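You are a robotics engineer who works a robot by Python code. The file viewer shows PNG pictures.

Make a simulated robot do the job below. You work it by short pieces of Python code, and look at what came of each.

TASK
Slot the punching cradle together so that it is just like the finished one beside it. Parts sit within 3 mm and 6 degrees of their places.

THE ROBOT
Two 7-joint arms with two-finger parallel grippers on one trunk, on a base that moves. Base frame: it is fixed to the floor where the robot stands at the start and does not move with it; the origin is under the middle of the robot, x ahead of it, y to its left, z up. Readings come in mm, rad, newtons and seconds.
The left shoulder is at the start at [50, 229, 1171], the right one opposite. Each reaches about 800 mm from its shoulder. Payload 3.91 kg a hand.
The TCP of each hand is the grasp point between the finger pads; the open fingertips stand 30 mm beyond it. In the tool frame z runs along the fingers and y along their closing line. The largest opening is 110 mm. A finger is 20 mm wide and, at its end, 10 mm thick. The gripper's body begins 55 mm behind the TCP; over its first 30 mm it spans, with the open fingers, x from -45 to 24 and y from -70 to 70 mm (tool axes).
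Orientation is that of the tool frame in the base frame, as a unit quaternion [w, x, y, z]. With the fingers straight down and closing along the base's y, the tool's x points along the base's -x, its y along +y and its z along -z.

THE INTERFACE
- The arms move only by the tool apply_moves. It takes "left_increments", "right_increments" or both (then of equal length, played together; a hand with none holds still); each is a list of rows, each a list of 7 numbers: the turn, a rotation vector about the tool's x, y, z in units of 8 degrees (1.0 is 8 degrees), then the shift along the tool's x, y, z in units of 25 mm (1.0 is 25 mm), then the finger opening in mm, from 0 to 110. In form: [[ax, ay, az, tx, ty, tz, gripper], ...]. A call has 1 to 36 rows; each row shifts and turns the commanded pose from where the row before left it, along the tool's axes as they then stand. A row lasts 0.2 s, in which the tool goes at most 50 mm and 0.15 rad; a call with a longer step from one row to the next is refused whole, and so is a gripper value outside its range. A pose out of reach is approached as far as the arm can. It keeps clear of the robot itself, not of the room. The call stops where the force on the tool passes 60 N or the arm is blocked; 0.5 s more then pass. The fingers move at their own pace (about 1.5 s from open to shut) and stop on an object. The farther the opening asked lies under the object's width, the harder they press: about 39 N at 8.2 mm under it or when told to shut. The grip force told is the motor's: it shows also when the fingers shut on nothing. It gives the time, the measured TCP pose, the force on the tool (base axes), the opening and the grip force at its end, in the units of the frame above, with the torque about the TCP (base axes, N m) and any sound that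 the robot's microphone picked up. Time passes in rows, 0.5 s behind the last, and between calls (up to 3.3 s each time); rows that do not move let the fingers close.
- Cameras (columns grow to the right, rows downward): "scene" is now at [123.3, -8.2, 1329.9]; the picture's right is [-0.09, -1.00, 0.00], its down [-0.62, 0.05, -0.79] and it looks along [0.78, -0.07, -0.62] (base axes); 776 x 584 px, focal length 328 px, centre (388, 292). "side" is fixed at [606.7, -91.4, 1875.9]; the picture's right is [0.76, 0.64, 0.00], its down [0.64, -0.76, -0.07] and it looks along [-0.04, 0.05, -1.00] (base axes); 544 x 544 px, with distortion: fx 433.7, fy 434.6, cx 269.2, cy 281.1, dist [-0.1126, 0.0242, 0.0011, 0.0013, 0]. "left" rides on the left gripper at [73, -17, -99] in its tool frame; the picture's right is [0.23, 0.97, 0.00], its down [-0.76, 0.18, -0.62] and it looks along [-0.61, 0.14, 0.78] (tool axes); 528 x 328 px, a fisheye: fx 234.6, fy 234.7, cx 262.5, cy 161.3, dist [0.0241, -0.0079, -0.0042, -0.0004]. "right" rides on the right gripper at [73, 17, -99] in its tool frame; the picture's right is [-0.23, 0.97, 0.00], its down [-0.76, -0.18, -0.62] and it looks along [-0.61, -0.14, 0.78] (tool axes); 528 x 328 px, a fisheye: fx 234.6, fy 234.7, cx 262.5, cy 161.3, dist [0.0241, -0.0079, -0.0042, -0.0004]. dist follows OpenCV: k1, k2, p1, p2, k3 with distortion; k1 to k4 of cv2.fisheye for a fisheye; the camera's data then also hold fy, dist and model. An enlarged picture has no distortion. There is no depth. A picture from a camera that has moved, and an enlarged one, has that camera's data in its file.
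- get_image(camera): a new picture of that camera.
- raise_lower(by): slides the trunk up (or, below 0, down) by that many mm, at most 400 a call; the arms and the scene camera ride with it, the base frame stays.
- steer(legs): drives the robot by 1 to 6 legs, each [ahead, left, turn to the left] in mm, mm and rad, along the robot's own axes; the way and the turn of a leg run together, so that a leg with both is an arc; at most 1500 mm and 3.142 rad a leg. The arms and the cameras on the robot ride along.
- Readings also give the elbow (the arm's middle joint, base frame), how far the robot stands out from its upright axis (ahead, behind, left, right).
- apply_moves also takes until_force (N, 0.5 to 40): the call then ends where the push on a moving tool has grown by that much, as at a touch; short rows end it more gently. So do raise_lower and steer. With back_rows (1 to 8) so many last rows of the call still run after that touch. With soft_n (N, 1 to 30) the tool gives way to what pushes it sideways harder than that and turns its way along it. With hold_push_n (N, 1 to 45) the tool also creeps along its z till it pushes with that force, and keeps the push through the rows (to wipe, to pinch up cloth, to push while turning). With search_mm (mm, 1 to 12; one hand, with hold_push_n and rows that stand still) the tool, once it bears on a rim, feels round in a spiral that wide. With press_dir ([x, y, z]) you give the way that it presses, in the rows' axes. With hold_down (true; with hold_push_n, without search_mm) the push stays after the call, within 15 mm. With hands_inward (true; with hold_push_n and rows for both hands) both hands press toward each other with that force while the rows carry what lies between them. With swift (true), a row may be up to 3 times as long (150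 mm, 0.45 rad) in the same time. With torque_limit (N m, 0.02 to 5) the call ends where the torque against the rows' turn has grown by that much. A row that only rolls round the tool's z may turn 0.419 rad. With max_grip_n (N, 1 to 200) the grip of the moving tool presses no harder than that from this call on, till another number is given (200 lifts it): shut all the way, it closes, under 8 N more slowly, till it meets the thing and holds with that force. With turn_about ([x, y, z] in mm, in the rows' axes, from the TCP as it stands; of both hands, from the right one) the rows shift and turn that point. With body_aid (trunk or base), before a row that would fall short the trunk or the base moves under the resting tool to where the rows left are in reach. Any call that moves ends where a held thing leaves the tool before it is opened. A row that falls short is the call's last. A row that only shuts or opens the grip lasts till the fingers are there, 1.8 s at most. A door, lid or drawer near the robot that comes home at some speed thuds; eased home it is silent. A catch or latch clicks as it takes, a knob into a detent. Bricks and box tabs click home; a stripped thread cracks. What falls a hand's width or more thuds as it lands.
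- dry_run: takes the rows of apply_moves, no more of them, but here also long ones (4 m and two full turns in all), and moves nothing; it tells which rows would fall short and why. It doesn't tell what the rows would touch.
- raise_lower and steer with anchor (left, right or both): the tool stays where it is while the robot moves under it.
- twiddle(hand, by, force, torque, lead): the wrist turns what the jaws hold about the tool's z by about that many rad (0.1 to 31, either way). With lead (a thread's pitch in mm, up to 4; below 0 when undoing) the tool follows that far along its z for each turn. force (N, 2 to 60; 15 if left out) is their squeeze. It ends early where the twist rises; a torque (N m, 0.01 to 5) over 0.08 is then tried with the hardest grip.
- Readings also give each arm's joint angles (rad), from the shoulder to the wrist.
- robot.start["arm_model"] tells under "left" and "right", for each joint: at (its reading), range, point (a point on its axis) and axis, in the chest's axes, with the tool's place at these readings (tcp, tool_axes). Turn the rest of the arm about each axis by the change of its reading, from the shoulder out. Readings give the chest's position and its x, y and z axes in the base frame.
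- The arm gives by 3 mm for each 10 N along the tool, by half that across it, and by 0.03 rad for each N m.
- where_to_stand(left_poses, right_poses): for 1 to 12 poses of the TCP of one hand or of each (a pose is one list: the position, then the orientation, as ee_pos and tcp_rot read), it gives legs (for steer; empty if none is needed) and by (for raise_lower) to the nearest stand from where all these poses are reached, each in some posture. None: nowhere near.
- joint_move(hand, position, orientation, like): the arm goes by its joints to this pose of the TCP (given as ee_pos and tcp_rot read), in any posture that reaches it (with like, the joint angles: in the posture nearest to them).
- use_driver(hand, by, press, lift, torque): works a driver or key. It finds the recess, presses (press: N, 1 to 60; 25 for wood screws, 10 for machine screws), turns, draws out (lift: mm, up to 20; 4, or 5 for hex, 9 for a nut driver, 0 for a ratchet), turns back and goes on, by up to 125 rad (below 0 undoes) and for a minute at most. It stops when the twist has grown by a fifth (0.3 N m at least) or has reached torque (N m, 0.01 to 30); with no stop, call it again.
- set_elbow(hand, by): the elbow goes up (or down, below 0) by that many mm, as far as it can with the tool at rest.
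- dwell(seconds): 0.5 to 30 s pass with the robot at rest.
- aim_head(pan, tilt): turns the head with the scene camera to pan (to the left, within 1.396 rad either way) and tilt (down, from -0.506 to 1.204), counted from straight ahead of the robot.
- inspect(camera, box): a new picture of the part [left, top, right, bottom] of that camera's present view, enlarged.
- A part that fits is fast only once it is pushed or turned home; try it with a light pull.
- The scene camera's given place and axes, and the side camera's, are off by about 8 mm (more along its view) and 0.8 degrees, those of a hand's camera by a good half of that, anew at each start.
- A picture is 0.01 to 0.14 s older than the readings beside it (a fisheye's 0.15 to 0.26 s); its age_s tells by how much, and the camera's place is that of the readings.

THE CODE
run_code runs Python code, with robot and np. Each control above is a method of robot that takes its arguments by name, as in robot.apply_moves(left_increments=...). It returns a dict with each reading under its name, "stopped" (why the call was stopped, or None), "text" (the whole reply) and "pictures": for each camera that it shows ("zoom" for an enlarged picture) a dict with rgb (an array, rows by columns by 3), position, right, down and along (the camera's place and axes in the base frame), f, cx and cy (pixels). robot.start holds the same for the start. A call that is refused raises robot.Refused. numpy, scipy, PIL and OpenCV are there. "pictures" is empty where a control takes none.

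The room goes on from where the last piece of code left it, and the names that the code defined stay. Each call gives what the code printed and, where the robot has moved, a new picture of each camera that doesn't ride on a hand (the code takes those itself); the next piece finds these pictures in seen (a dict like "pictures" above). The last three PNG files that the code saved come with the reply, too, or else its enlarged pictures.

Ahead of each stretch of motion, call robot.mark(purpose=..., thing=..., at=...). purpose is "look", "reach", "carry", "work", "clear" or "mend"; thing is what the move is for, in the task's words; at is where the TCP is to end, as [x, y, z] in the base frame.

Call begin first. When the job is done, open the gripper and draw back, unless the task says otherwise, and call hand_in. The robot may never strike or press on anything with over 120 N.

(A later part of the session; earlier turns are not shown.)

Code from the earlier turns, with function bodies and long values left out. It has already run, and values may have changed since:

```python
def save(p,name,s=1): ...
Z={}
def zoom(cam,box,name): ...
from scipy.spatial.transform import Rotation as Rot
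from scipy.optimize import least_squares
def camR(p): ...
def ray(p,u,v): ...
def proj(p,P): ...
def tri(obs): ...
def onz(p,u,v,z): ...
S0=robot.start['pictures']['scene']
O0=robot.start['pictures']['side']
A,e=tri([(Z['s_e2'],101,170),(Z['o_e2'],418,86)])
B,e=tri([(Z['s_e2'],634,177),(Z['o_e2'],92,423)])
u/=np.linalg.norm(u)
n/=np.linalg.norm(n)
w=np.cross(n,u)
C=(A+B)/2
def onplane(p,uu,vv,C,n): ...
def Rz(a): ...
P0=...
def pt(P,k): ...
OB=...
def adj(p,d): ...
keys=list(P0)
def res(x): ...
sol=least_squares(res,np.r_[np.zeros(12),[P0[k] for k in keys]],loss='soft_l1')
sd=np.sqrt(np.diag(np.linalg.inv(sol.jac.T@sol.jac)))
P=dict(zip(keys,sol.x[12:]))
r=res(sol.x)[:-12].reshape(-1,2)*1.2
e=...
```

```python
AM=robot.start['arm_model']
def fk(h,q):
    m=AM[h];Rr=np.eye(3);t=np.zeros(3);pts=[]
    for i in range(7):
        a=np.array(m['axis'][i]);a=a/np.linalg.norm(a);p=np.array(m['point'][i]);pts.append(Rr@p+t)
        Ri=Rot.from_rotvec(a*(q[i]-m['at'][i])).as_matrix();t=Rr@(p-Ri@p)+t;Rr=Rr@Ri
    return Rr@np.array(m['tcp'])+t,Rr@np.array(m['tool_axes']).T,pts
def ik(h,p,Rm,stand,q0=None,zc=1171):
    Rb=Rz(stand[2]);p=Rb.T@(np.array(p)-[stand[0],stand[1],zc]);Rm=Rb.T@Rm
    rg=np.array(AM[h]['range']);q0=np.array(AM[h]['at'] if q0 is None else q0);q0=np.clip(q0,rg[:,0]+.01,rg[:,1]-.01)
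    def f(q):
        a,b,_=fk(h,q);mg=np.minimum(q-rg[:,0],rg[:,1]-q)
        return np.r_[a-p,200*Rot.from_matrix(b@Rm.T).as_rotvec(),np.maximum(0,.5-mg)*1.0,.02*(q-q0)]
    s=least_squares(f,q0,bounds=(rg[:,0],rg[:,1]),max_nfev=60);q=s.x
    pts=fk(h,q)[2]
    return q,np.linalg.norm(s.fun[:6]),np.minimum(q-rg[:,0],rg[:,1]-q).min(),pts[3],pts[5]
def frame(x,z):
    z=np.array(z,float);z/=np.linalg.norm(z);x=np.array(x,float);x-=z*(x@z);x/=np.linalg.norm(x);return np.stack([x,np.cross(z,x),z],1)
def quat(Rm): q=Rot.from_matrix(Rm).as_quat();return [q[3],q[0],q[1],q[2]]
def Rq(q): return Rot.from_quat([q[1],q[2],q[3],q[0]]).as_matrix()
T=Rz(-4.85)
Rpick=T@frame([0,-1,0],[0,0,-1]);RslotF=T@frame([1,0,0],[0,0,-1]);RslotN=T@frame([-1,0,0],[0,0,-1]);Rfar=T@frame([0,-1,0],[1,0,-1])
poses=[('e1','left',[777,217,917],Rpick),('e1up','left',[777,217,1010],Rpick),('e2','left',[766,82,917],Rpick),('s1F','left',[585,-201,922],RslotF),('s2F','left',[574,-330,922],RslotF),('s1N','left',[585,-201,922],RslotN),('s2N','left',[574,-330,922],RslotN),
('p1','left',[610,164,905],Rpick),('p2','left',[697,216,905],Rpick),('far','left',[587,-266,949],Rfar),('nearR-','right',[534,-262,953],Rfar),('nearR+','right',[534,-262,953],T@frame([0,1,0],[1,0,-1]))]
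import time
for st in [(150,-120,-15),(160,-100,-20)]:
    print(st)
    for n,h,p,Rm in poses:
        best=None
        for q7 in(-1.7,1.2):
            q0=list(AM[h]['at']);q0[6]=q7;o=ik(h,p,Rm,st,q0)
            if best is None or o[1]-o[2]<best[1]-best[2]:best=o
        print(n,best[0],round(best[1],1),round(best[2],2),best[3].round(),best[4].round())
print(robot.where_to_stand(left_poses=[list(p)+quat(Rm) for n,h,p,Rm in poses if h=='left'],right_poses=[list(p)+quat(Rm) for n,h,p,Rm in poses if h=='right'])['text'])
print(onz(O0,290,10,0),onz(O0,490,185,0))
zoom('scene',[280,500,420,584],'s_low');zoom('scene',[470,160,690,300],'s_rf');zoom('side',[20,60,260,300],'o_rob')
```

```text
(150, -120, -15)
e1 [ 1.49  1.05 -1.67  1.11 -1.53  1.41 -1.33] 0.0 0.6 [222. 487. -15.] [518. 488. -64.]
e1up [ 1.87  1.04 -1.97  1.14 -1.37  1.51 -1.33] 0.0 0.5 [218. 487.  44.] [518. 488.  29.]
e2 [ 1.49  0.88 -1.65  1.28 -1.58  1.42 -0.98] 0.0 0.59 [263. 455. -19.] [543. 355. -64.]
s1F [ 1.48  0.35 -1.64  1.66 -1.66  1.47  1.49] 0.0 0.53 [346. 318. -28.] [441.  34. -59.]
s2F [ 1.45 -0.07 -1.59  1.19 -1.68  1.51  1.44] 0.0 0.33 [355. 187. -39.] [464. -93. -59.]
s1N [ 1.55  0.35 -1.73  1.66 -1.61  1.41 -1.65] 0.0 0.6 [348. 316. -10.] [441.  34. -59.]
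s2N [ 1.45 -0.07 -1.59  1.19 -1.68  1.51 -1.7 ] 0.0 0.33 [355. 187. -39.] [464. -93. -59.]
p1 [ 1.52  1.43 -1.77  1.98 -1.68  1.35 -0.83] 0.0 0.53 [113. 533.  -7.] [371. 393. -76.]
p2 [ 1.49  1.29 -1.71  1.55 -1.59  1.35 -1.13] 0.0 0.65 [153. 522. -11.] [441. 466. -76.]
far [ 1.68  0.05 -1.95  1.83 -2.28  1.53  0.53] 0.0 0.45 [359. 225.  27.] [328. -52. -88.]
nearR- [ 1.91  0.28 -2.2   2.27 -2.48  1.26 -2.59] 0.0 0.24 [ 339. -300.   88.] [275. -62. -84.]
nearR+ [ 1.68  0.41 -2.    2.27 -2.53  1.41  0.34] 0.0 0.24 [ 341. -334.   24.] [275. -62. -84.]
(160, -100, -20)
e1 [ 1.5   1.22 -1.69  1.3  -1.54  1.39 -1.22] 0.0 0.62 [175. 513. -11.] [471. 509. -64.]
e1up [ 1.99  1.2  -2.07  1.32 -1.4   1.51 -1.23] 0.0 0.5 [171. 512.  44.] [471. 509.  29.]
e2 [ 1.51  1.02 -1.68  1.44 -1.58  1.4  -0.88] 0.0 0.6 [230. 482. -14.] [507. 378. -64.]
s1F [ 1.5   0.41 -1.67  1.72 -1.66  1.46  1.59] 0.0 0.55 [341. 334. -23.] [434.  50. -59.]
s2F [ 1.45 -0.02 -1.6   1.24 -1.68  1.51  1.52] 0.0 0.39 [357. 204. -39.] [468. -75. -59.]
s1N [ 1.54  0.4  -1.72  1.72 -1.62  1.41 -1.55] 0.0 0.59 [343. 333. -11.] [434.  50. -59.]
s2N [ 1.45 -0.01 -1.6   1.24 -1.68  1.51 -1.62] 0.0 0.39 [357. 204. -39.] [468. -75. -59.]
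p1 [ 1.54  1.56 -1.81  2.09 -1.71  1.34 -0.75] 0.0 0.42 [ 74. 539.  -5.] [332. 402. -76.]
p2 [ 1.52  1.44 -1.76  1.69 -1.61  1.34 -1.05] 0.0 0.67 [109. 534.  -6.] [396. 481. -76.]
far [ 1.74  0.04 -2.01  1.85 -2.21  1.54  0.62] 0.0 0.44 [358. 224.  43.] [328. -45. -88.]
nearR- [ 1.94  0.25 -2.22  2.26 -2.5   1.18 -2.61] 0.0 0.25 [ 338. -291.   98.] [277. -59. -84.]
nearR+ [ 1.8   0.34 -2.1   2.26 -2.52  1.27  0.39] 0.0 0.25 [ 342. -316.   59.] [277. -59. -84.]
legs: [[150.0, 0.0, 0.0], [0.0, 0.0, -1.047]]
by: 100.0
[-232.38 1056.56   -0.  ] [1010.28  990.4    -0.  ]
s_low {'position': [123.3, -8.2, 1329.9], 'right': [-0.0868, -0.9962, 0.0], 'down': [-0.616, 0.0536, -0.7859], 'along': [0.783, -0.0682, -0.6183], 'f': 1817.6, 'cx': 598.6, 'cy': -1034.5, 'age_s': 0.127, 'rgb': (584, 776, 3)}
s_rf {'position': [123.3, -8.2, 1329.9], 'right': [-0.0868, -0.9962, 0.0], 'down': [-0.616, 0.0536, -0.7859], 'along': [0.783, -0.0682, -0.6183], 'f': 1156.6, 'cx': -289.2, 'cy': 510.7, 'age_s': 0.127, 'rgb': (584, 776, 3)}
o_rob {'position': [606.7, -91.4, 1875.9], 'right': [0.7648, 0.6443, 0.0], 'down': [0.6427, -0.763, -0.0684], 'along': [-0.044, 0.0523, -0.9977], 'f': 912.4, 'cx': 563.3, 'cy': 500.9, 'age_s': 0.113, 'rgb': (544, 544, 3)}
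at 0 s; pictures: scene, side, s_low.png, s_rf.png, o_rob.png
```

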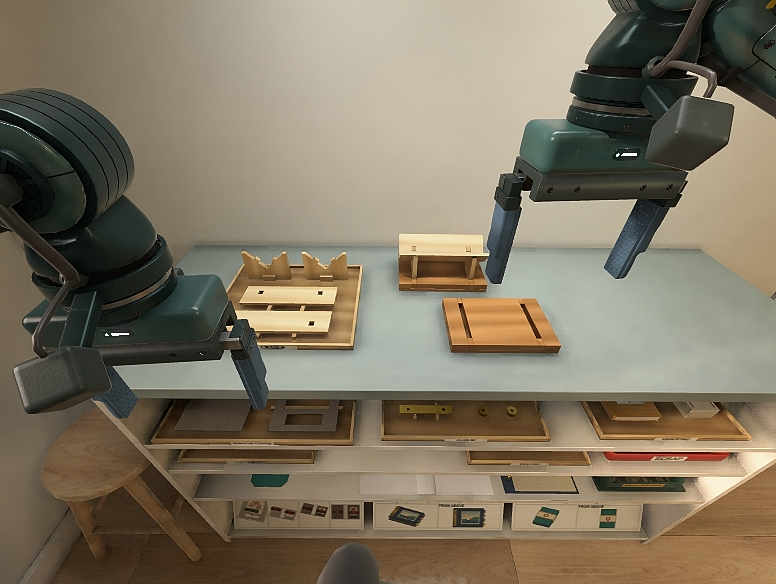

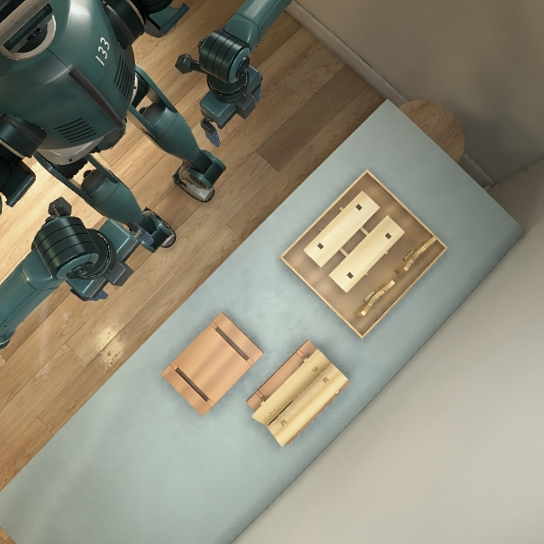

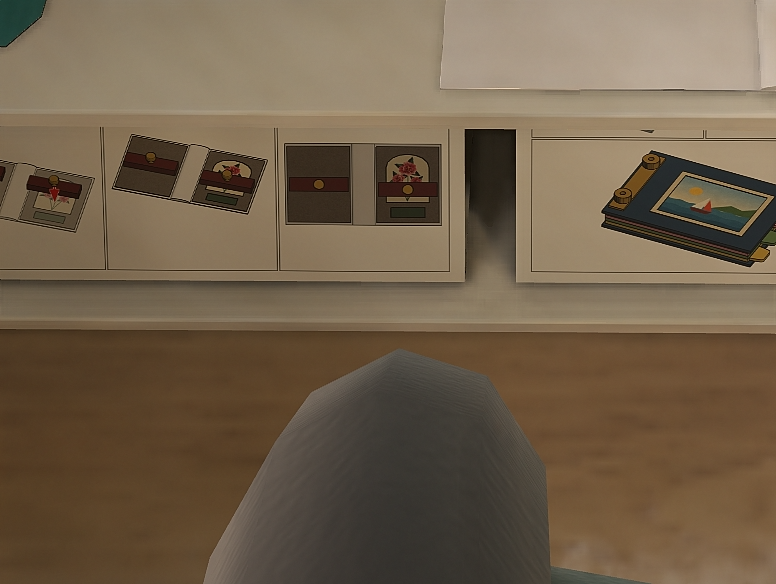

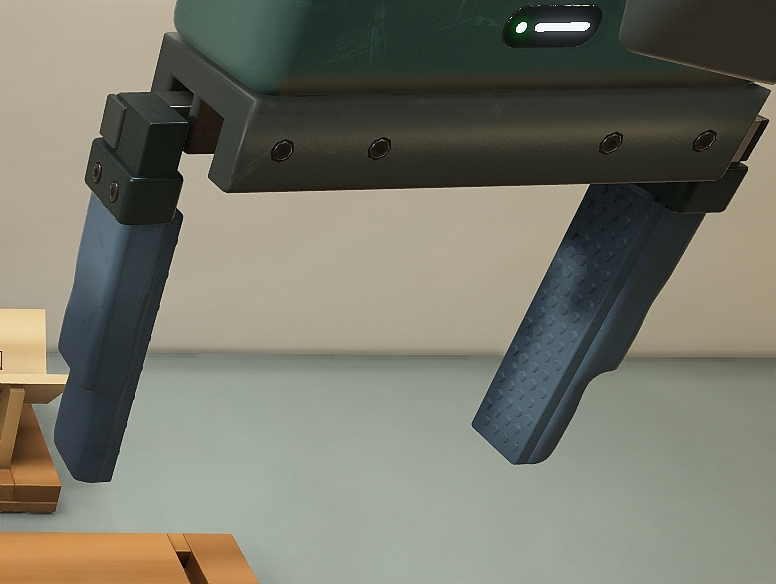

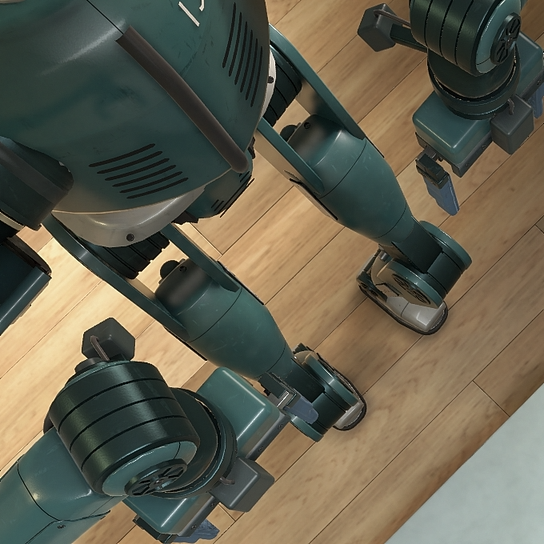

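```python
ST=dict(robot.start)
def pose(h,S=None):
    S=S or ST; return np.array(S[h+'_ee_pos'],float),Rq(S[h+'_tcp_rot'])
def rows_from(ps):
    out=[]
    for (p0,R0,g0),(p1,R1,g1) in zip(ps[:-1],ps[1:]):
        out.append([float(v) for v in np.r_[np.degrees(Rot.from_matrix(R0.T@R1).as_rotvec())/8,R0.T@(np.array(p1)-p0)/25,g1]])
    return out
def virt(p,Rm,st):
    Rb=Rz(st[2]);return Rb.T@(np.array(p,float)-[st[0],st[1],0]),Rb.T@Rm
def Ry(a): return Rot.from_euler('y',a,degrees=True).as_matrix()
def Rx(a): return Rot.from_euler('x',a,degrees=True).as_matrix()
def dry_virtual(st,left=None,right=None):
    kw={}
    for h,w in(('left',left),('right',right)):
        if w: kw[h+'_increments']=rows_from([(*pose(h),110)]+[(*virt(p,Rm,st),g) for p,Rm,g in w])
    print(robot.dry_run(**kw)['text'])
st=(150,-115,-18)
dry_virtual(st,left=[([766,82,1010],Rpick,40),([766,82,917],Rpick,40),([766,82,1000],Rpick,9),([574,-330,960],RslotF,9),([574,-330,922],RslotF,9),([574,-330,1020],RslotF,40),([777,217,1010],Rpick,40),([777,217,917],Rpick,40),([777,217,1000],Rpick,9),([585,-201,960],RslotF,9),([585,-201,922],RslotF,9),([585,-201,1010],RslotF,9)])
dry_virtual(st,left=[([610,164,980],Rpick,80),([610,164,905],Rpick,80),([610,164,1020],Rpick,58),([550,-266,1020],Rfar,58),([587,-266,949],Rfar,58),([545,-266,1000],Rfar,58),([697,216,980],Rpick,80),([697,216,905],Rpick,80)])
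Rnear=T@frame([0,1,0],[1,0,-1])
for yaw,c in[(30,[600,-150,1020]),(10,[620,-170,1030])]:
    Bh=Rz(yaw)@Ry(15);c=np.array(c,float)
    lh=(c+Bh@[0,60,23],Bh@frame([0,-1,0],[0,0,-1]),58);Rr=Bh@frame([0,1,0],[1,0,0])
    lu=([620,60,1080],Rpick,80)
    dry_virtual(st,left=[([697,216,980],Rpick,80),lh,lh,lu,lu,lu],right=[(c+Bh@[-90,0,0],Rr,40),(c+Bh@[-90,0,0],Rr,40),(c+Bh@[-20,0,0],Rr,40),(c+Bh@[-20,0,0],Rr,6),([534,-262,953],Rnear,6),([490,-258,1000],Rnear,20)])
```

```text
every row is in reach
every row is in reach
right hand would fall short: row 1, 2, 3, 4, 5, 6 (row 1: joint 5 at its end (1 is at the shoulder); short by 7.0 mm and 0.035 rad; another posture of the arm reaches the last pose; with body_aid the robot looks for a place from which the rows are in reach)
every row is in reach
at 0 s; pictures: scene, side
```

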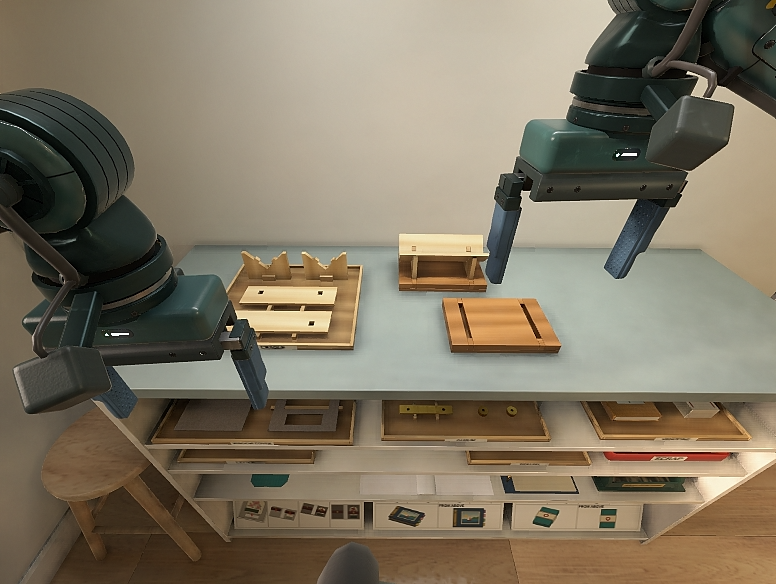

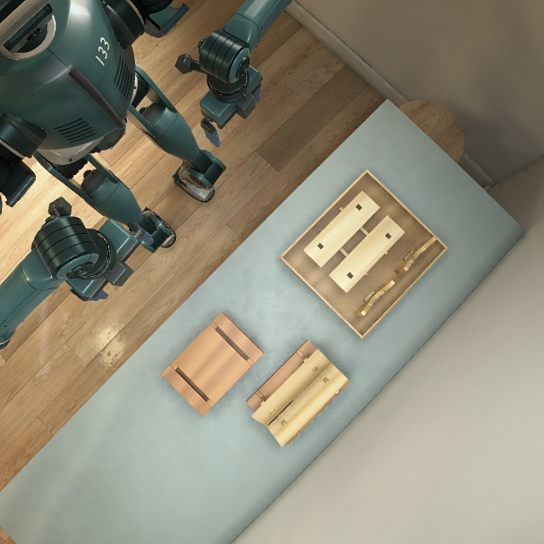

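```python
ZS={}
for n in Z: ZS[n]=('scene' if n[0]=='s' else 'side',dict((k,v) for k,v in robot.start.items() if k not in('pictures','arm_model')))
def upd(r):
    for k,v in r.items():
        if k not in('pictures',): ST[k]=v
    return r
def zoom(cam,box,name,show=True):
    r=robot.inspect(camera=cam,box=[int(round(b)) for b in box])
    p=r['pictures']['zoom']; Z[name]=p
    if show: save(p,name+'.png')
    upd(r);ZS[name]=(cam,{k:v for k,v in ST.items() if k not in('pictures','arm_model')})
    return r
r=zoom('right',[140,95,310,200],'r0_base');print(r['text'],r.keys())
zoom('right',[320,60,480,240],'r0_f');
zoom('left',[10,85,190,225],'l0_base');
```

```text
2.82 times; it has an f, cx and cy of its own dict_keys(['stopped', 'text', '2.82 times; it has an f, cx and cy of its own', 'pictures'])
at 0 s; pictures: r0_base.png, r0_f.png, l0_base.png
```

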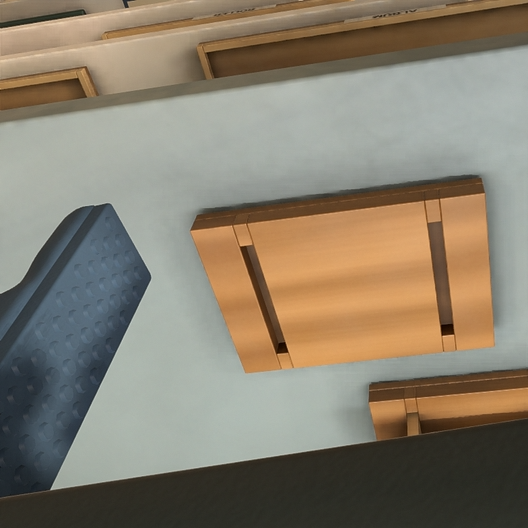

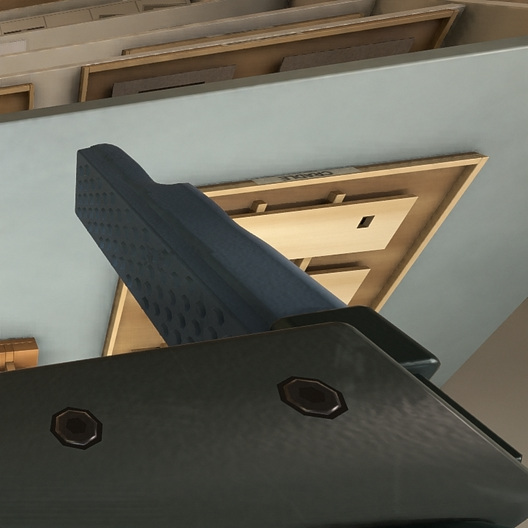

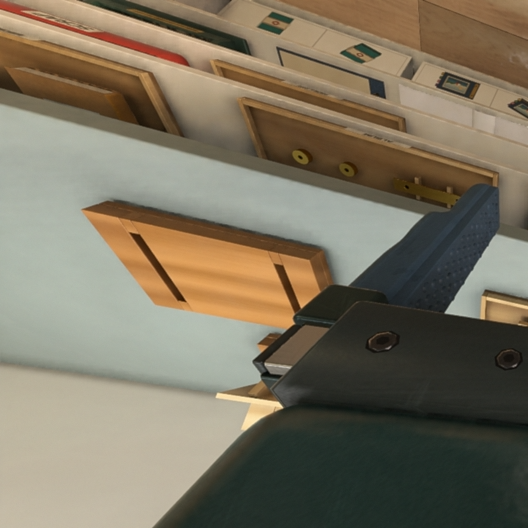

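```python
zoom('scene',[95,300,285,430],'s_lf');
zoom('side',[190,88,254,152],'o_lf');
zoom('left',[300,120,440,250],'l0_f');
```

```text
at 0 s; pictures: s_lf.png, o_lf.png, l0_f.png
```

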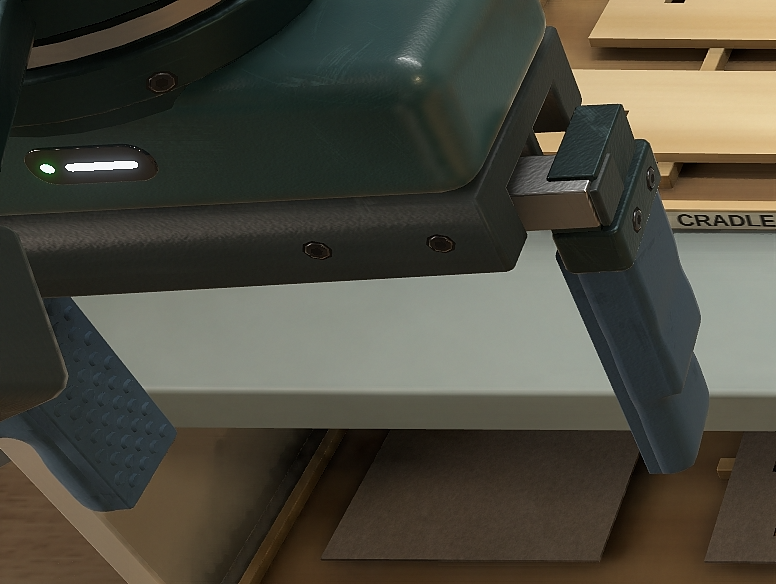

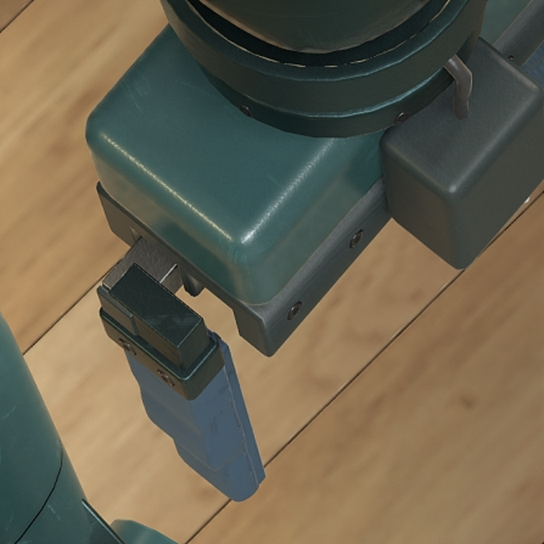

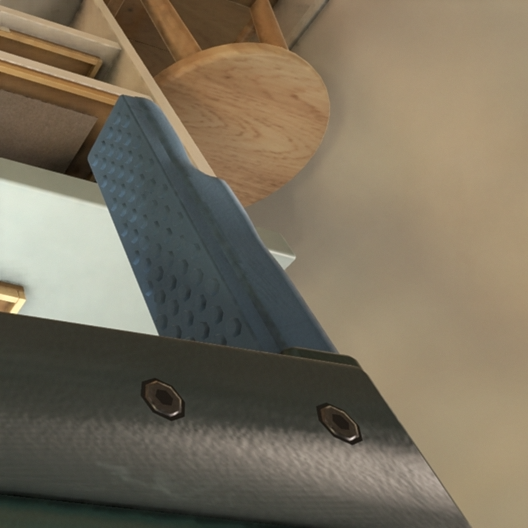

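```python
P0.update(P);P0.update(fw=19,fo=0,fz=30,scx=19,scz=-62,sc1=28,sc2=50)
PRI={'fz':(30,.7),'fo':(0,.5),'bL':(200,1.),'pL':(200,1.)}
def feat(P,k,S):
    o=k[0]
    if o=='tip':
        p,Rm=pose(k[1],S);return p+Rm@[k[3]*P['fw']/2,k[2]*(S[k[1]+'_grip_width']/2+P['fo']),P['fz']]
    if o=='scr':
        p,Rm=pose(k[1],S);return p+Rm@[k[3]*P['scx'],np.sign(k[2])*P['sc%d'%abs(k[2])],P['scz']]
    return pt(P,k)
OB+=[('r0_base',('tip','right',-1,1),108,203),('r0_base',('tip','right',-1,-1),152,277),('r0_f',('tip','right',1,1),77,149),('r0_f',('tip','right',1,-1),75,210),
('r0_f',('scr','right',1,1),77,428),('r0_f',('scr','right',2,1),312,397),
('l0_base',('tip','left',-1,1),498,187),('l0_base',('tip','left',-1,-1),499,229),('l0_base',('scr','left',-2,1),383,341),('l0_base',('scr','left',-1,1),509,358),
('l0_f',('tip','left',1,1),121,95),('l0_f',('tip','left',1,-1),88,158),('l0_f',('scr','left',1,1),163,399),('l0_f',('scr','left',2,1),339,423),
('s_rf',('scr','right',2,1),282,150),('s_rf',('scr','right',1,1),379,148),('s_rf',('scr','right',-1,1),611,143),('s_rf',('scr','right',-2,1),705,140),
('s_rf',('tip','right',-1,1),513,464),('s_rf',('tip','right',-1,-1),471,426),('s_rf',('tip','right',1,1),111,481),
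('s_lf',('scr','left',-1,1),317,250),('s_lf',('scr','left',-2,1),441,243),('s_lf',('tip','left',1,1),133,509),('s_lf',('tip','left',1,-1),177,433),('s_lf',('tip','left',-1,1),648,473),
('o_lf',('scr','left',-2,-1),294,311),('o_lf',('scr','left',-1,-1),356,238),('o_lf',('tip','left',-1,-1),265,476),
('r0_base',('base',-1,-1),191,230),('r0_base',('base',-1,1),485,193),('r0_base',('base',1,1),495,346),('r0_base',('base',1,-1),246,373),
('r0_base',('slot',-1,-1,-1),239,247),('r0_base',('slot',-1,-1,1),253,245),('r0_base',('slot',-1,1,-1),277,354),('r0_base',('slot',-1,1,1),289,352),
('r0_base',('slot',1,-1,-1),427,223),('r0_base',('slot',1,-1,1),442,221),('r0_base',('slot',1,1,-1),442,336),('r0_base',('slot',1,1,1),455,335),
('l0_base',('base',-1,-1),81,210),('l0_base',('base',-1,1),309,259),('l0_base',('base',1,-1),157,305),('r0_f',('p1',1,1,0),385,248)]
CAMS=['scene','side','left','right'];CAL={c:np.zeros(6) for c in CAMS}
def adj(p,d):
    q=dict(p);R0=camR(p);U,_,Vt=np.linalg.svd(R0);R0=U@Vt;Rc=R0@Rot.from_rotvec(np.radians(d[3:])).as_matrix()
    q['position']=np.array(p['position'])+R0@d[:3]; q['right'],q['down'],q['along']=Rc.T; return q
def cal(n): return adj(Z[n],CAL[ZS[n][0]])
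def BA(verbose=True,thr=3):
    global P
    keys=list(P0);names=sorted(set(o[0] for o in OB))
    def res(x):
        Q=dict(zip(keys,x[24:]));cs={n:adj(Z[n],x[6*CAMS.index(ZS[n][0]):][:6]) for n in names};r=[]
        for n,k,u,v in OB: r+=list((proj(cs[n],feat(Q,k,ZS[n][1]))[0]-[u,v])/1.2)
        r+=list(x[:24]/np.array([4,4,7,.5,.5,.5]*2+[2.5,2.5,4,.3,.3,.3]*2))
        r+=[(Q[k]-m)/s for k,(m,s) in PRI.items()]
        r+=list((x[24:]-x0[24:])/100)
        return np.array(r)
    x0=np.r_[np.concatenate([CAL[c] for c in CAMS]),[P0[k] for k in keys]]
    sol=least_squares(res,x0,loss='soft_l1',max_nfev=25)
    sd=np.sqrt(np.diag(np.linalg.inv(sol.jac.T@sol.jac)))
    for i,c in enumerate(CAMS): CAL[c]=sol.x[6*i:6*i+6];print(c,CAL[c],sd[6*i:6*i+6])
    P=dict(zip(keys,map(float,sol.x[24:])));P0.update(P)
    print(' '.join('%s=%.2f(%.1f)'%(k,v,s) for k,v,s in zip(keys,sol.x[24:],sd[24:])))
    r=res(sol.x)[:2*len(OB)].reshape(-1,2)*1.2;print('rms',np.sqrt((r**2).mean()))
    for o,e in zip(OB,r):
        if np.abs(e).max()>thr: print(o,e)
t=time.time();BA();print(time.time()-t)
```

```text
scene [-1.89 -1.96  3.55 -0.04  0.04 -0.5 ] [0.6  1.55 1.21 0.08 0.07 0.03]
side [ 1.95  0.47  4.76  0.18 -0.07  0.51] [1.63 1.87 2.44 0.11 0.11 0.07]
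left [ 2.56  3.2  -4.29  0.39  0.05  0.12] [0.23 1.23 1.54 0.17 0.11 0.09]
right [ 1.17  4.05 11.74  0.02 -0.13 -0.04] [0.3  1.2  1.54 0.1  0.08 0.1 ]
bx=582.02(1.0) by=-263.73(0.6) ba=-4.89(0.1) bz=887.64(2.1) bL=197.89(0.5) bW=134.26(0.5) sy=64.52(0.2) sw=9.60(0.3) sl=100.45(0.4) mx=771.26(1.4) my=-188.24(0.6) ma=-5.48(0.1) e1x=779.96(1.4) e1y=216.15(0.7) e2x=768.16(1.3) e2y=81.85(0.5) ta=-5.02(0.1) ez=870.73(2.2) eW=99.17(0.3) eH=71.35(0.3) eT=8.93(0.2) p1x=613.55(1.0) p1y=164.05(0.6) p2x=694.95(1.2) p2y=156.11(0.6) pz=885.05(2.1) pL=198.43(0.5) pW=57.22(0.3) pT=5.98(0.2) hx=6.85(0.2) hy=64.54(0.2) hw=12.90(0.2) hl=10.37(0.2) p1a=-4.88(0.2) p2a=-4.96(0.2) vz=904.43(2.2) s0=7.97(0.3) fw=18.93(0.3) fo=0.53(0.2) fz=28.64(1.9) scx=22.17(0.4) scz=-64.68(1.9) sc1=25.74(0.3) sc2=46.74(0.4)
rms 1.2793539922854371
('s_b', ('p2', -1, -1, 0), 553, 232) [-4.24 -1.21]
('s_rf', ('scr', 'right', 2, 1), 282, 150) [-5.48  1.14]
('s_rf', ('scr', 'right', 1, 1), 379, 148) [-4.3   0.73]
('s_lf', ('scr', 'left', -1, 1), 317, 250) [ 7.98 -1.49]
('s_lf', ('scr', 'left', -2, 1), 441, 243) [ 8.8 -1.8]
('o_lf', ('tip', 'left', -1, -1), 265, 476) [6.14 1.63]
('l0_base', ('base', -1, -1), 81, 210) [ 4.02 -0.54]
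4.963675022125244
at 0 s; pictures: none, as the robot has not moved
```

```python
th=np.radians(-18);V=np.array([[np.sin(th)/th,-(1-np.cos(th))/th],[(1-np.cos(th))/th,np.sin(th)/th]]);a=np.linalg.solve(V,[150,-115]);print(a)
robot.mark(purpose='reach',thing='end piece of the cradle',at=[500,-65,1084])
r=upd(robot.steer(legs=[[float(a[0]),float(a[1]),float(th)]]));print(r['text'])
r=upd(robot.aim_head(pan=0.42,tilt=0.78));print(r['text'])
```

```text
[166.83 -90.49]
time: 1.9
left_ee_pos: [501.8, -65.3, 1083.2]
left_tcp_rot: [0.0, 0.158, 0.987, 0.0]
left_ft_force: [-0.3, -0.6, 0.3]
left_moment: [-0.02, -0.01, 0.02]
left_grip_width: 110.1
left_finger_force: 0.2
left_joint angles: [1.862, 0.852, -1.487, 2.269, -1.227, 1.676, -1.696]
left_elbow: [542.6, 228.3, 1234.9]
right_ee_pos: [446.3, -410.6, 1175.5]
right_tcp_rot: [0.0, 0.158, 0.987, 0.0]
right_ft_force: [0.5, -0.9, -0.5]
right_moment: [0.0, -0.01, -0.02]
right_grip_width: 110.1
right_finger_force: 0.2
right_joint angles: [1.805, 0.801, -1.187, 1.941, -1.189, 2.011, -1.883]
right_elbow: [271.7, -615.9, 1232.3]
trunk travel left (down, up): [-391.0, 112.0]
robot x, y, heading: [153.8, -114.7, -0.318]
stands out: [417.0, 295.0, 510.0, 507.0]
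chest position: [152.9, -115.2, 1170.8]
chest axes: [[0.9494, -0.3141, -0.0004], [0.3141, 0.9494, 0.0004], [0.0002, -0.0005, 1.0]]
head pan, tilt: [-0.087, 0.667]
time: 3.2
left_ee_pos: [502.0, -65.3, 1083.3]
left_tcp_rot: [0.0, 0.158, 0.987, 0.0]
left_ft_force: [0.0, -0.2, -0.1]
left_moment: [-0.03, 0.0, -0.02]
left_grip_width: 110.1
left_finger_force: 0.1
left_joint angles: [1.862, 0.852, -1.487, 2.269, -1.227, 1.676, -1.696]
left_elbow: [542.6, 229.4, 1237.1]
right_ee_pos: [446.4, -410.5, 1175.8]
right_tcp_rot: [0.0, 0.158, 0.987, 0.0]
right_ft_force: [0.7, -0.1, -0.2]
right_moment: [0.02, 0.03, 0.01]
right_grip_width: 110.1
right_finger_force: 0.0
right_joint angles: [1.805, 0.801, -1.187, 1.941, -1.189, 2.011, -1.883]
right_elbow: [270.6, -614.3, 1233.8]
trunk travel left (down, up): [-391.0, 112.0]
robot x, y, heading: [154.3, -115.1, -0.318]
stands out: [416.0, 295.0, 510.0, 507.0]
chest position: [153.1, -115.1, 1170.9]
chest axes: [[0.9493, -0.3144, 0.0], [0.3144, 0.9493, 0.0], [0.0, 0.0, 1.0]]
head pan, tilt: [0.422, 0.78]
at 3 s; pictures: scene, side
```

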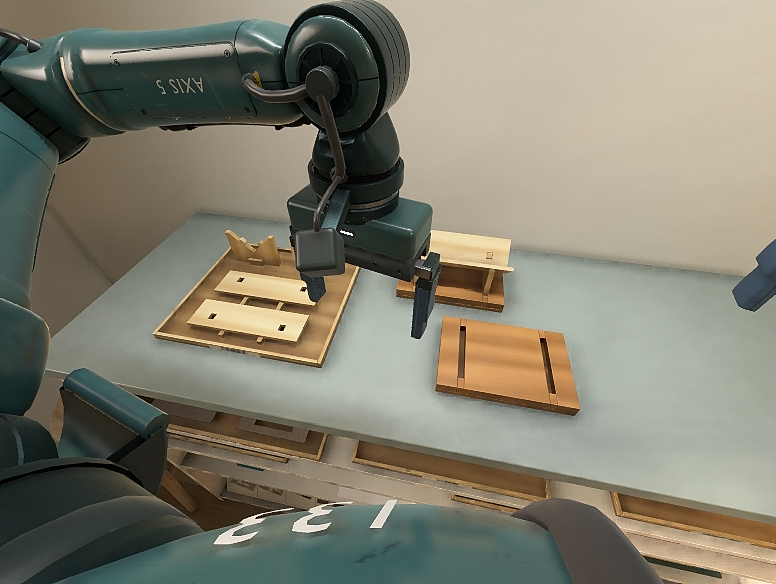

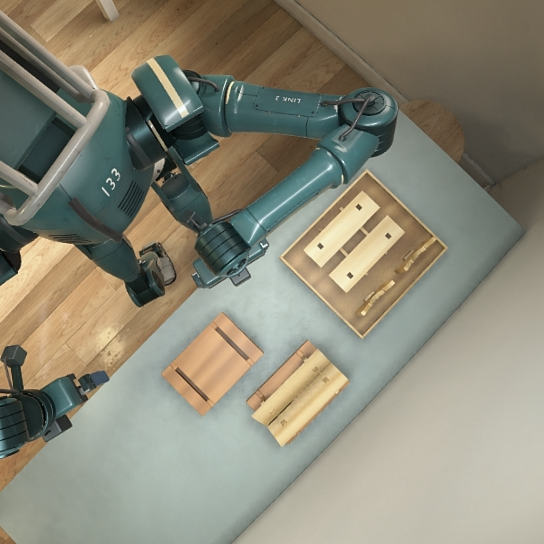

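```python
zoom('scene',[425,300,590,424],'s1_base');
zoom('scene',[180,222,340,345],'s1_tray');
zoom('scene',[280,215,450,345],'s1_lf');
```

```text
at 3 s; pictures: s1_base.png, s1_tray.png, s1_lf.png
```

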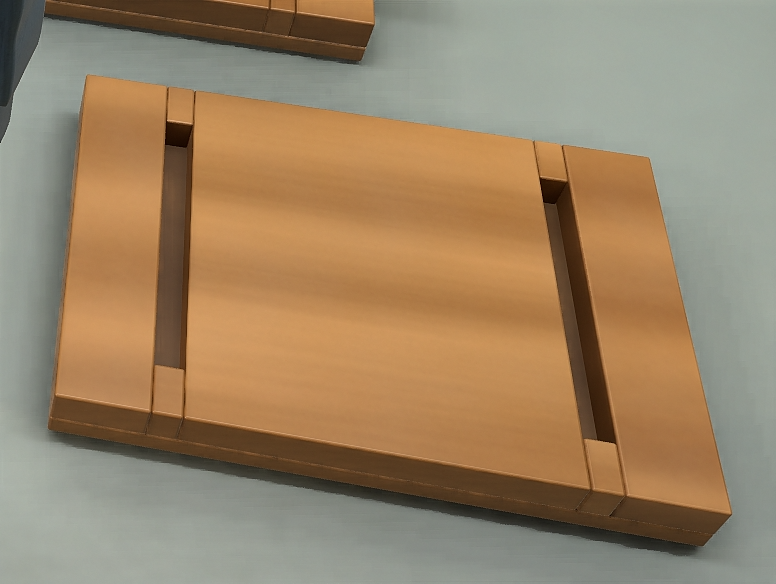

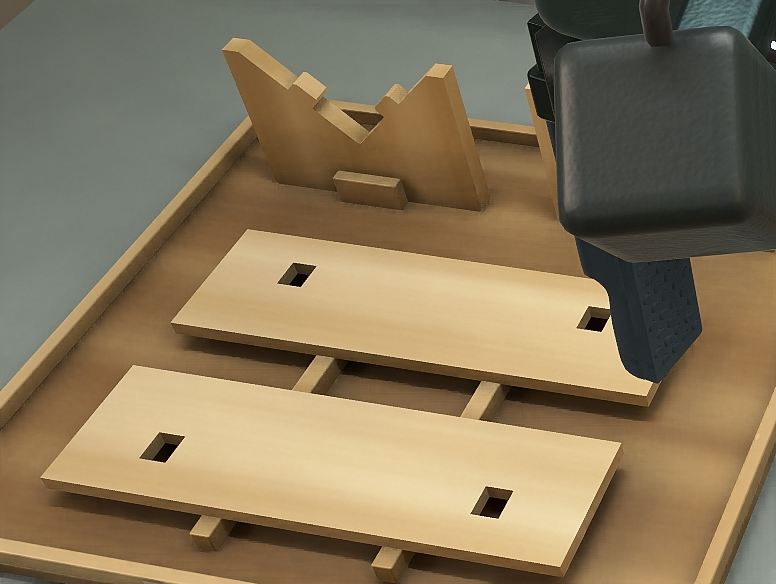

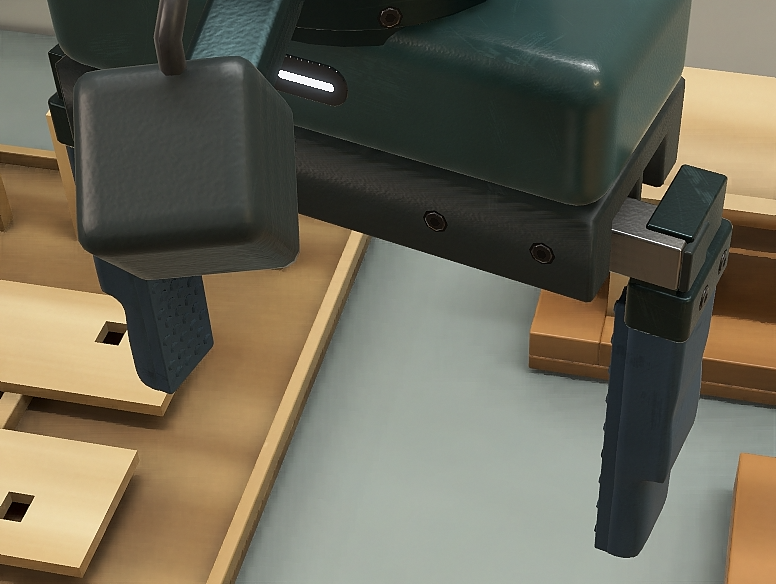

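```python
def zoom_at(cam,pts,name,margin=8,minw=0,show=True):
    p=robot.get_image(camera=cam)['pictures'][cam];uv=proj(adj(p,CAL[cam]),pts);H,W=p['rgb'].shape[:2]
    lo=uv.min(0)-margin;hi=uv.max(0)+margin;c=(lo+hi)/2;hw=np.maximum((hi-lo)/2,minw/2)
    box=[max(0,c[0]-hw[0]),max(0,c[1]-hw[1]),min(W,c[0]+hw[0]),min(H,c[1]+hw[1])]
    r=zoom(cam,box,name,show);print(name,np.round(box),r['text'][:11]);return p
basec=[pt(P,('base',i,j)) for i in(-1,1) for j in(-1,1)]
zoom_at('left',basec,'l1_base');zoom_at('right',basec,'r1_base');zoom('side',[185,215,275,305],'o1_lf');
```

```text
l1_base [ 75.  78. 214. 171.] 2.61 times;
r1_base [301.  13. 431. 130.] 2.58 times;
at 3 s; pictures: l1_base.png, r1_base.png, o1_lf.png
```

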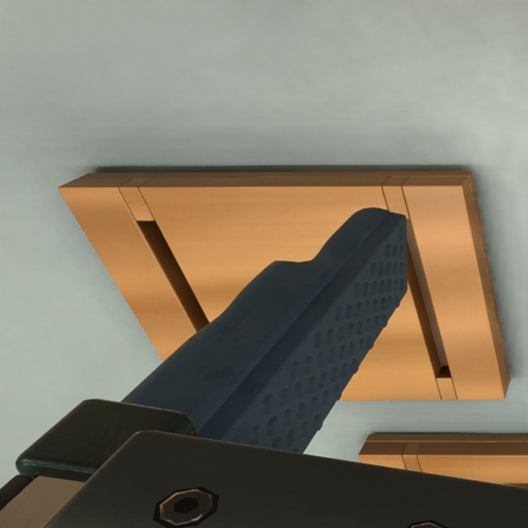

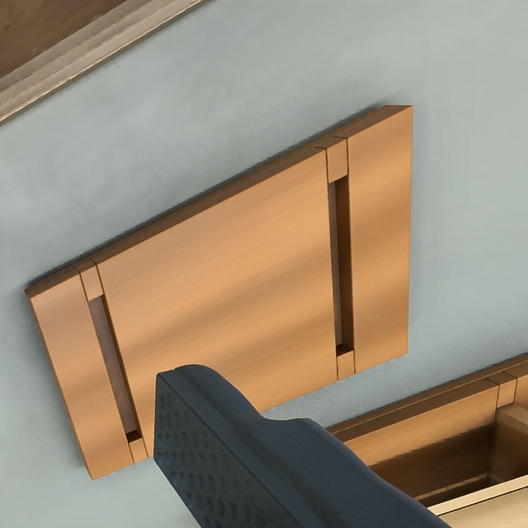

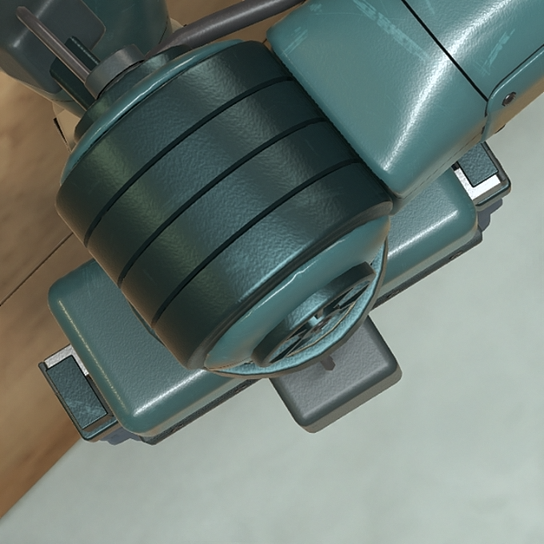

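```python
for n in['l0_base','l1_base','r0_base','r1_base']:
    h,S=ZS[n];p,Rm=pose(h,S);print(n,Rm.T@(Z[n]['position']-p),np.degrees(Rot.from_matrix(Rm.T@camR(Z[n])).as_rotvec()))
OB=[o for o in OB if o!=('s_b', ('p2', -1, -1, 0), 553, 232)]
OB+=[('s1_base',('base',1,1),86,74),('s1_base',('base',1,-1),650,156),('s1_base',('base',-1,-1),732,515),('s1_base',('base',-1,1),54,394),
('s1_base',('slot',1,1,1),166,121),('s1_base',('slot',1,1,-1),194,124),('s1_base',('slot',1,-1,1),154,365),('s1_base',('slot',1,-1,-1),185,369),
('s1_base',('slot',-1,1,1),539,177),('s1_base',('slot',-1,1,-1),569,181),('s1_base',('slot',-1,-1,1),583,438),('s1_base',('slot',-1,-1,-1),616,443),
('s1_tray',('e1',-1,1,1),221,49),('s1_tray',('e1',1,1,1),233,37),('s1_tray',('e1',-1,-1,1),443,78),('s1_tray',('e1',1,-1,1),452,66),('s1_tray',('e1',-1,1,0),276,183),('s1_tray',('e1',-1,-1,0),481,211),
('s1_tray',('p2',1,1,0),247,229),('s1_tray',('p2',-1,1,0),171,322),('s1_tray',('p1',1,1,0),133,365),('s1_tray',('p1',-1,1,0),40,478),('s1_tray',('p1',1,-1,0),620,442),('s1_tray',('p1',-1,-1,0),561,568),
('s1_tray',('h1',1,1,1),157,432),('s1_tray',('h1',1,1,-1),185,436),('s1_tray',('h1',1,-1,1),138,458),('s1_tray',('h1',1,-1,-1),165,463),
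('s1_tray',('h1',-1,1,1),486,486),('s1_tray',('h1',-1,1,-1),513,491),('s1_tray',('h1',-1,-1,1),471,514),('s1_tray',('h1',-1,-1,-1),498,519),
('s1_tray',('h2',1,1,1),293,262),('s1_tray',('h2',1,1,-1),317,265),('s1_tray',('h2',1,-1,1),277,284),('s1_tray',('h2',1,-1,-1),301,287),
('s1_lf',('scr','left',-1,1),434,221),('s1_lf',('scr','left',-2,1),541,253),('s1_lf',('tip','left',1,1),172,394),('s1_lf',('tip','left',1,-1),214,345),('s1_lf',('tip','left',-1,1),595,547),
('l1_base',('base',-1,-1),57,188),('l1_base',('base',-1,1),463,185),('l1_base',('base',1,1),505,399),('l1_base',('slot',-1,-1,-1),136,221),('l1_base',('slot',-1,-1,1),155,221),('l1_base',('slot',1,1,-1),436,378),('l1_base',('slot',1,1,1),452,378),
('l1_base',('tip','left',-1,1),405,215),('l1_base',('tip','left',-1,-1),407,288),
('r1_base',('base',-1,-1),29,297),('r1_base',('base',-1,1),412,105),('r1_base',('base',1,1),408,353),('r1_base',('base',1,-1),92,480),
('r1_base',('slot',-1,-1,-1),87,302),('r1_base',('slot',-1,-1,1),104,294),('r1_base',('slot',-1,1,-1),128,443),('r1_base',('slot',-1,1,1),143,437),
('r1_base',('slot',1,-1,-1),328,183),('r1_base',('slot',1,-1,1),348,174),('r1_base',('slot',1,1,-1),336,357),('r1_base',('slot',1,1,1),354,350),
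('r1_base',('tip','right',1,1),157,373),('r1_base',('tip','right',1,-1),154,458)]
def nz(h,S): return 'n%s%d_'%(h[0],round(S['time']*10))
def tpose(P,h,S):
    p,Rm=pose(h,S);k=nz(h,S)
    if k+'0' in P:
        d=np.array([P[k+str(i)] for i in range(6)]);p=p+d[:3];Rm=Rot.from_rotvec(np.radians(d[3:])).as_matrix()@Rm
    return p,Rm
def addnoise():
    for n,k,u,v in OB:
        if k[0] in('tip','scr'):
            q=nz(k[1],ZS[n][1])
            for i in range(6):
                if q+str(i) not in P0: P0[q+str(i)]=0;PRI[q+str(i)]=(0,.4 if i<3 else .1)
def feat(P,k,S):
    o=k[0]
    if o=='tip':
        p,Rm=tpose(P,k[1],S);return p+Rm@[k[3]*P['fw']/2,k[2]*(S[k[1]+'_grip_width']/2+P['fo']),P['fz']]
    if o=='scr':
        p,Rm=tpose(P,k[1],S);return p+Rm@[k[3]*P['scx'],np.sign(k[2])*P['sc%d'%abs(k[2])],P['scz']]
    return pt(P,k)
addnoise();BA()
```

```text
l0_base [ 72.83 -17.25 -97.17] [-32.49 -25.72  73.81]
l1_base [ 72.39 -17.05 -98.7 ] [-32.5  -25.8   73.87]
r0_base [ 72.9  17.2 -97.8] [-27.41 -34.5   98.76]
r1_base [ 73.16  17.96 -99.6 ] [-27.46 -34.56  98.88]
scene [-0.65  0.48  4.53  0.04 -0.16 -0.64] [0.38 0.65 0.72 0.05 0.04 0.05]
side [ 4.21  1.53  2.14  0.16 -0.07  0.28] [1.51 1.77 1.24 0.1  0.09 0.06]
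left [ 2.5   0.84 -2.39  0.19  0.36 -0.03] [0.36 0.57 0.86 0.1  0.07 0.09]
right [ 0.86  2.53 13.48 -0.09 -0.07 -0.3 ] [0.37 0.57 0.74 0.06 0.06 0.06]
bx=585.49(0.4) by=-264.51(0.3) ba=-4.65(0.1) bz=883.12(0.9) bL=199.36(0.3) bW=135.35(0.3) sy=64.95(0.1) sw=9.74(0.2) sl=101.31(0.2) mx=775.82(0.5) my=-187.96(0.4) ma=-5.26(0.1) e1x=783.02(0.5) e1y=219.31(0.5) e2x=771.66(0.5) e2y=84.03(0.5) ta=-4.81(0.1) ez=866.06(1.0) eW=99.85(0.2) eH=71.77(0.2) eT=8.99(0.2) p1x=615.80(0.4) p1y=166.10(0.4) p2x=697.85(0.5) p2y=158.50(0.5) pz=880.42(0.9) pL=199.77(0.3) pW=57.67(0.2) pT=5.98(0.2) hx=6.93(0.1) hy=64.99(0.1) hw=13.02(0.2) hl=10.50(0.1) p1a=-4.78(0.1) p2a=-4.89(0.1) vz=900.06(1.0) s0=8.00(0.3) fw=19.07(0.2) fo=0.61(0.1) fz=30.35(0.7) scx=23.08(0.2) scz=-63.34(0.8) sc1=25.16(0.1) sc2=45.85(0.1) nr0_0=0.00(0.3) nr0_1=-0.02(0.3) nr0_2=-0.47(0.5) nr0_3=-0.05(0.1) nr0_4=0.02(0.1) nr0_5=0.07(0.1) nl0_0=-0.79(0.4) nl0_1=-0.03(0.3) nl0_2=-0.63(0.5) nl0_3=0.02(0.1) nl0_4=-0.01(0.1) nl0_5=0.00(0.1) nl32_0=0.15(0.3) nl32_1=-0.32(0.3) nl32_2=0.41(0.5) nl32_3=-0.06(0.1) nl32_4=0.04(0.1) nl32_5=-0.05(0.1) nr32_0=0.44(0.5) nr32_1=0.67(0.4) nr32_2=0.32(0.5) nr32_3=0.03(0.1) nr32_4=-0.02(0.1) nr32_5=-0.01(0.1)
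rms 0.7004946613698597
at 3 s; pictures: none, as the robot has not moved
```

```python
from scipy.spatial.transform import Slerp
from scipy.ndimage import gaussian_filter1d
def path(start,wps,vmax=42,wmax=0.135,blend=0.06,n=None):
    W=[start]+[(np.array(p,float),Rm,g) for p,Rm,g in wps]
    d=[max(np.linalg.norm(b[0]-a[0])/vmax,np.linalg.norm(Rot.from_matrix(a[1].T@b[1]).as_rotvec())/wmax,1e-3) for a,b in zip(W[:-1],W[1:])]
    s=np.r_[0,np.cumsum(d)];tot=s[-1];s/=tot;u=np.linspace(0,1,401)
    Rs=Slerp(s,Rot.from_matrix([w[1] for w in W]))(u);rv=(Rs[200].inv()*Rs).as_rotvec()
    X=np.c_[np.stack([np.interp(u,s,[w[0][i] for w in W]) for i in range(3)],1),rv]
    if len(W)>2 and blend:
        Xp=np.r_[2*X[0]-X[:0:-1],X,2*X[-1]-X[-2::-1]];X=gaussian_filter1d(Xp,blend*400,axis=0)[400:801]
    n=n or int(np.ceil(tot))+2
    v=np.minimum(1,np.minimum(np.arange(1,n+1),np.arange(n,0,-1))/3);tt=np.r_[0,np.cumsum(v)]/v.sum()
    out=[]
    for t in tt:
        x=np.array([np.interp(t,u,X[:,i]) for i in range(6)]);k=min(max(np.searchsorted(s,t-1e-9),1),len(W)-1)
        out.append((x[:3],(Rs[200]*Rot.from_rotvec(x[3:])).as_matrix(),W[k][2]))
    return out
def brief(r,hs=('left',)):
    print('t',r.get('time'),'stopped',r['stopped'])
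    for h in hs:
        p,Rm=pose(h);print(h,p,'x',Rm[:,0].round(4).tolist(),'z',Rm[:,2].round(4).tolist(),'F',ST[h+'_ft_force'],'M',ST[h+'_moment'],'g',ST[h+'_grip_width'],ST[h+'_finger_force'],'q',ST[h+'_joint angles'])
    for l in r['text'].split('\n'):
        if not l.startswith(('time','left_ee','left_tcp','left_ft_force:','left_moment:','left_grip','left_finger','left_joint','left_elbow','right_ee','right_tcp','right_ft_force:','right_moment:','right_grip','right_finger','right_joint','right_elbow','trunk travel','robot x','stands out','chest axes','head pan')): print('  |',l)
def go(h,wps,dry=False,pk={},**kw):
    ps=path((*pose(h),0),wps,**pk);rows=rows_from(ps)
    d=robot.dry_run(**{h+'_increments':rows})['text']
    if dry or not d.startswith('every row'):
        print(len(rows),d);return ps
    r=upd(robot.apply_moves(**{h+'_increments':rows},**kw));brief(r,(h,));return r
Rpick=Rz(P['ta'])@frame([0,-1,0],[0,0,-1])
e2=np.array([P['e2x'],P['e2y'],P['ez']+46])
robot.mark(purpose='reach',thing='first end piece',at=e2.tolist())
r=go('left',[(e2+[-40,-20,110],Rpick,36),(e2+[0,0,55],Rpick,36)])
print(r['pictures'].keys())
e2c=[pt(P,('e2',i,j,k)) for i in(-1,1) for j in(-1,1) for k in(0,1)]
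p=zoom_at('left',e2c,'l2_e2');zoom_at('scene',e2c+[pose('left')[0]+[0,0,70]],'s2_e2');save(p,'l2.png',2)
```

```text
t 7.4 stopped None
left [772.3  82.4 967.2] x [-0.0834, -0.9965, -0.0028] z [0.0001, 0.0028, -1.0] F [-0.2, 0.1, -0.7] M [0.04, 0.01, 0.0] g 35.5 0.0 q [1.635, 0.97, -1.714, 1.351, -1.513, 1.496, -0.956]
  | left joints allow a turn about the tool's z of: [1.92, -3.84]
  | chest position: [153.0, -115.1, 1170.7]
dict_keys([])
l2_e2 [230.  25. 294. 192.] 2.86 times;
s2_e2 [281. 187. 351. 283.] 6.08 times;
at 7 s; pictures: scene, side, l2_e2.png, s2_e2.png, l2.png
```

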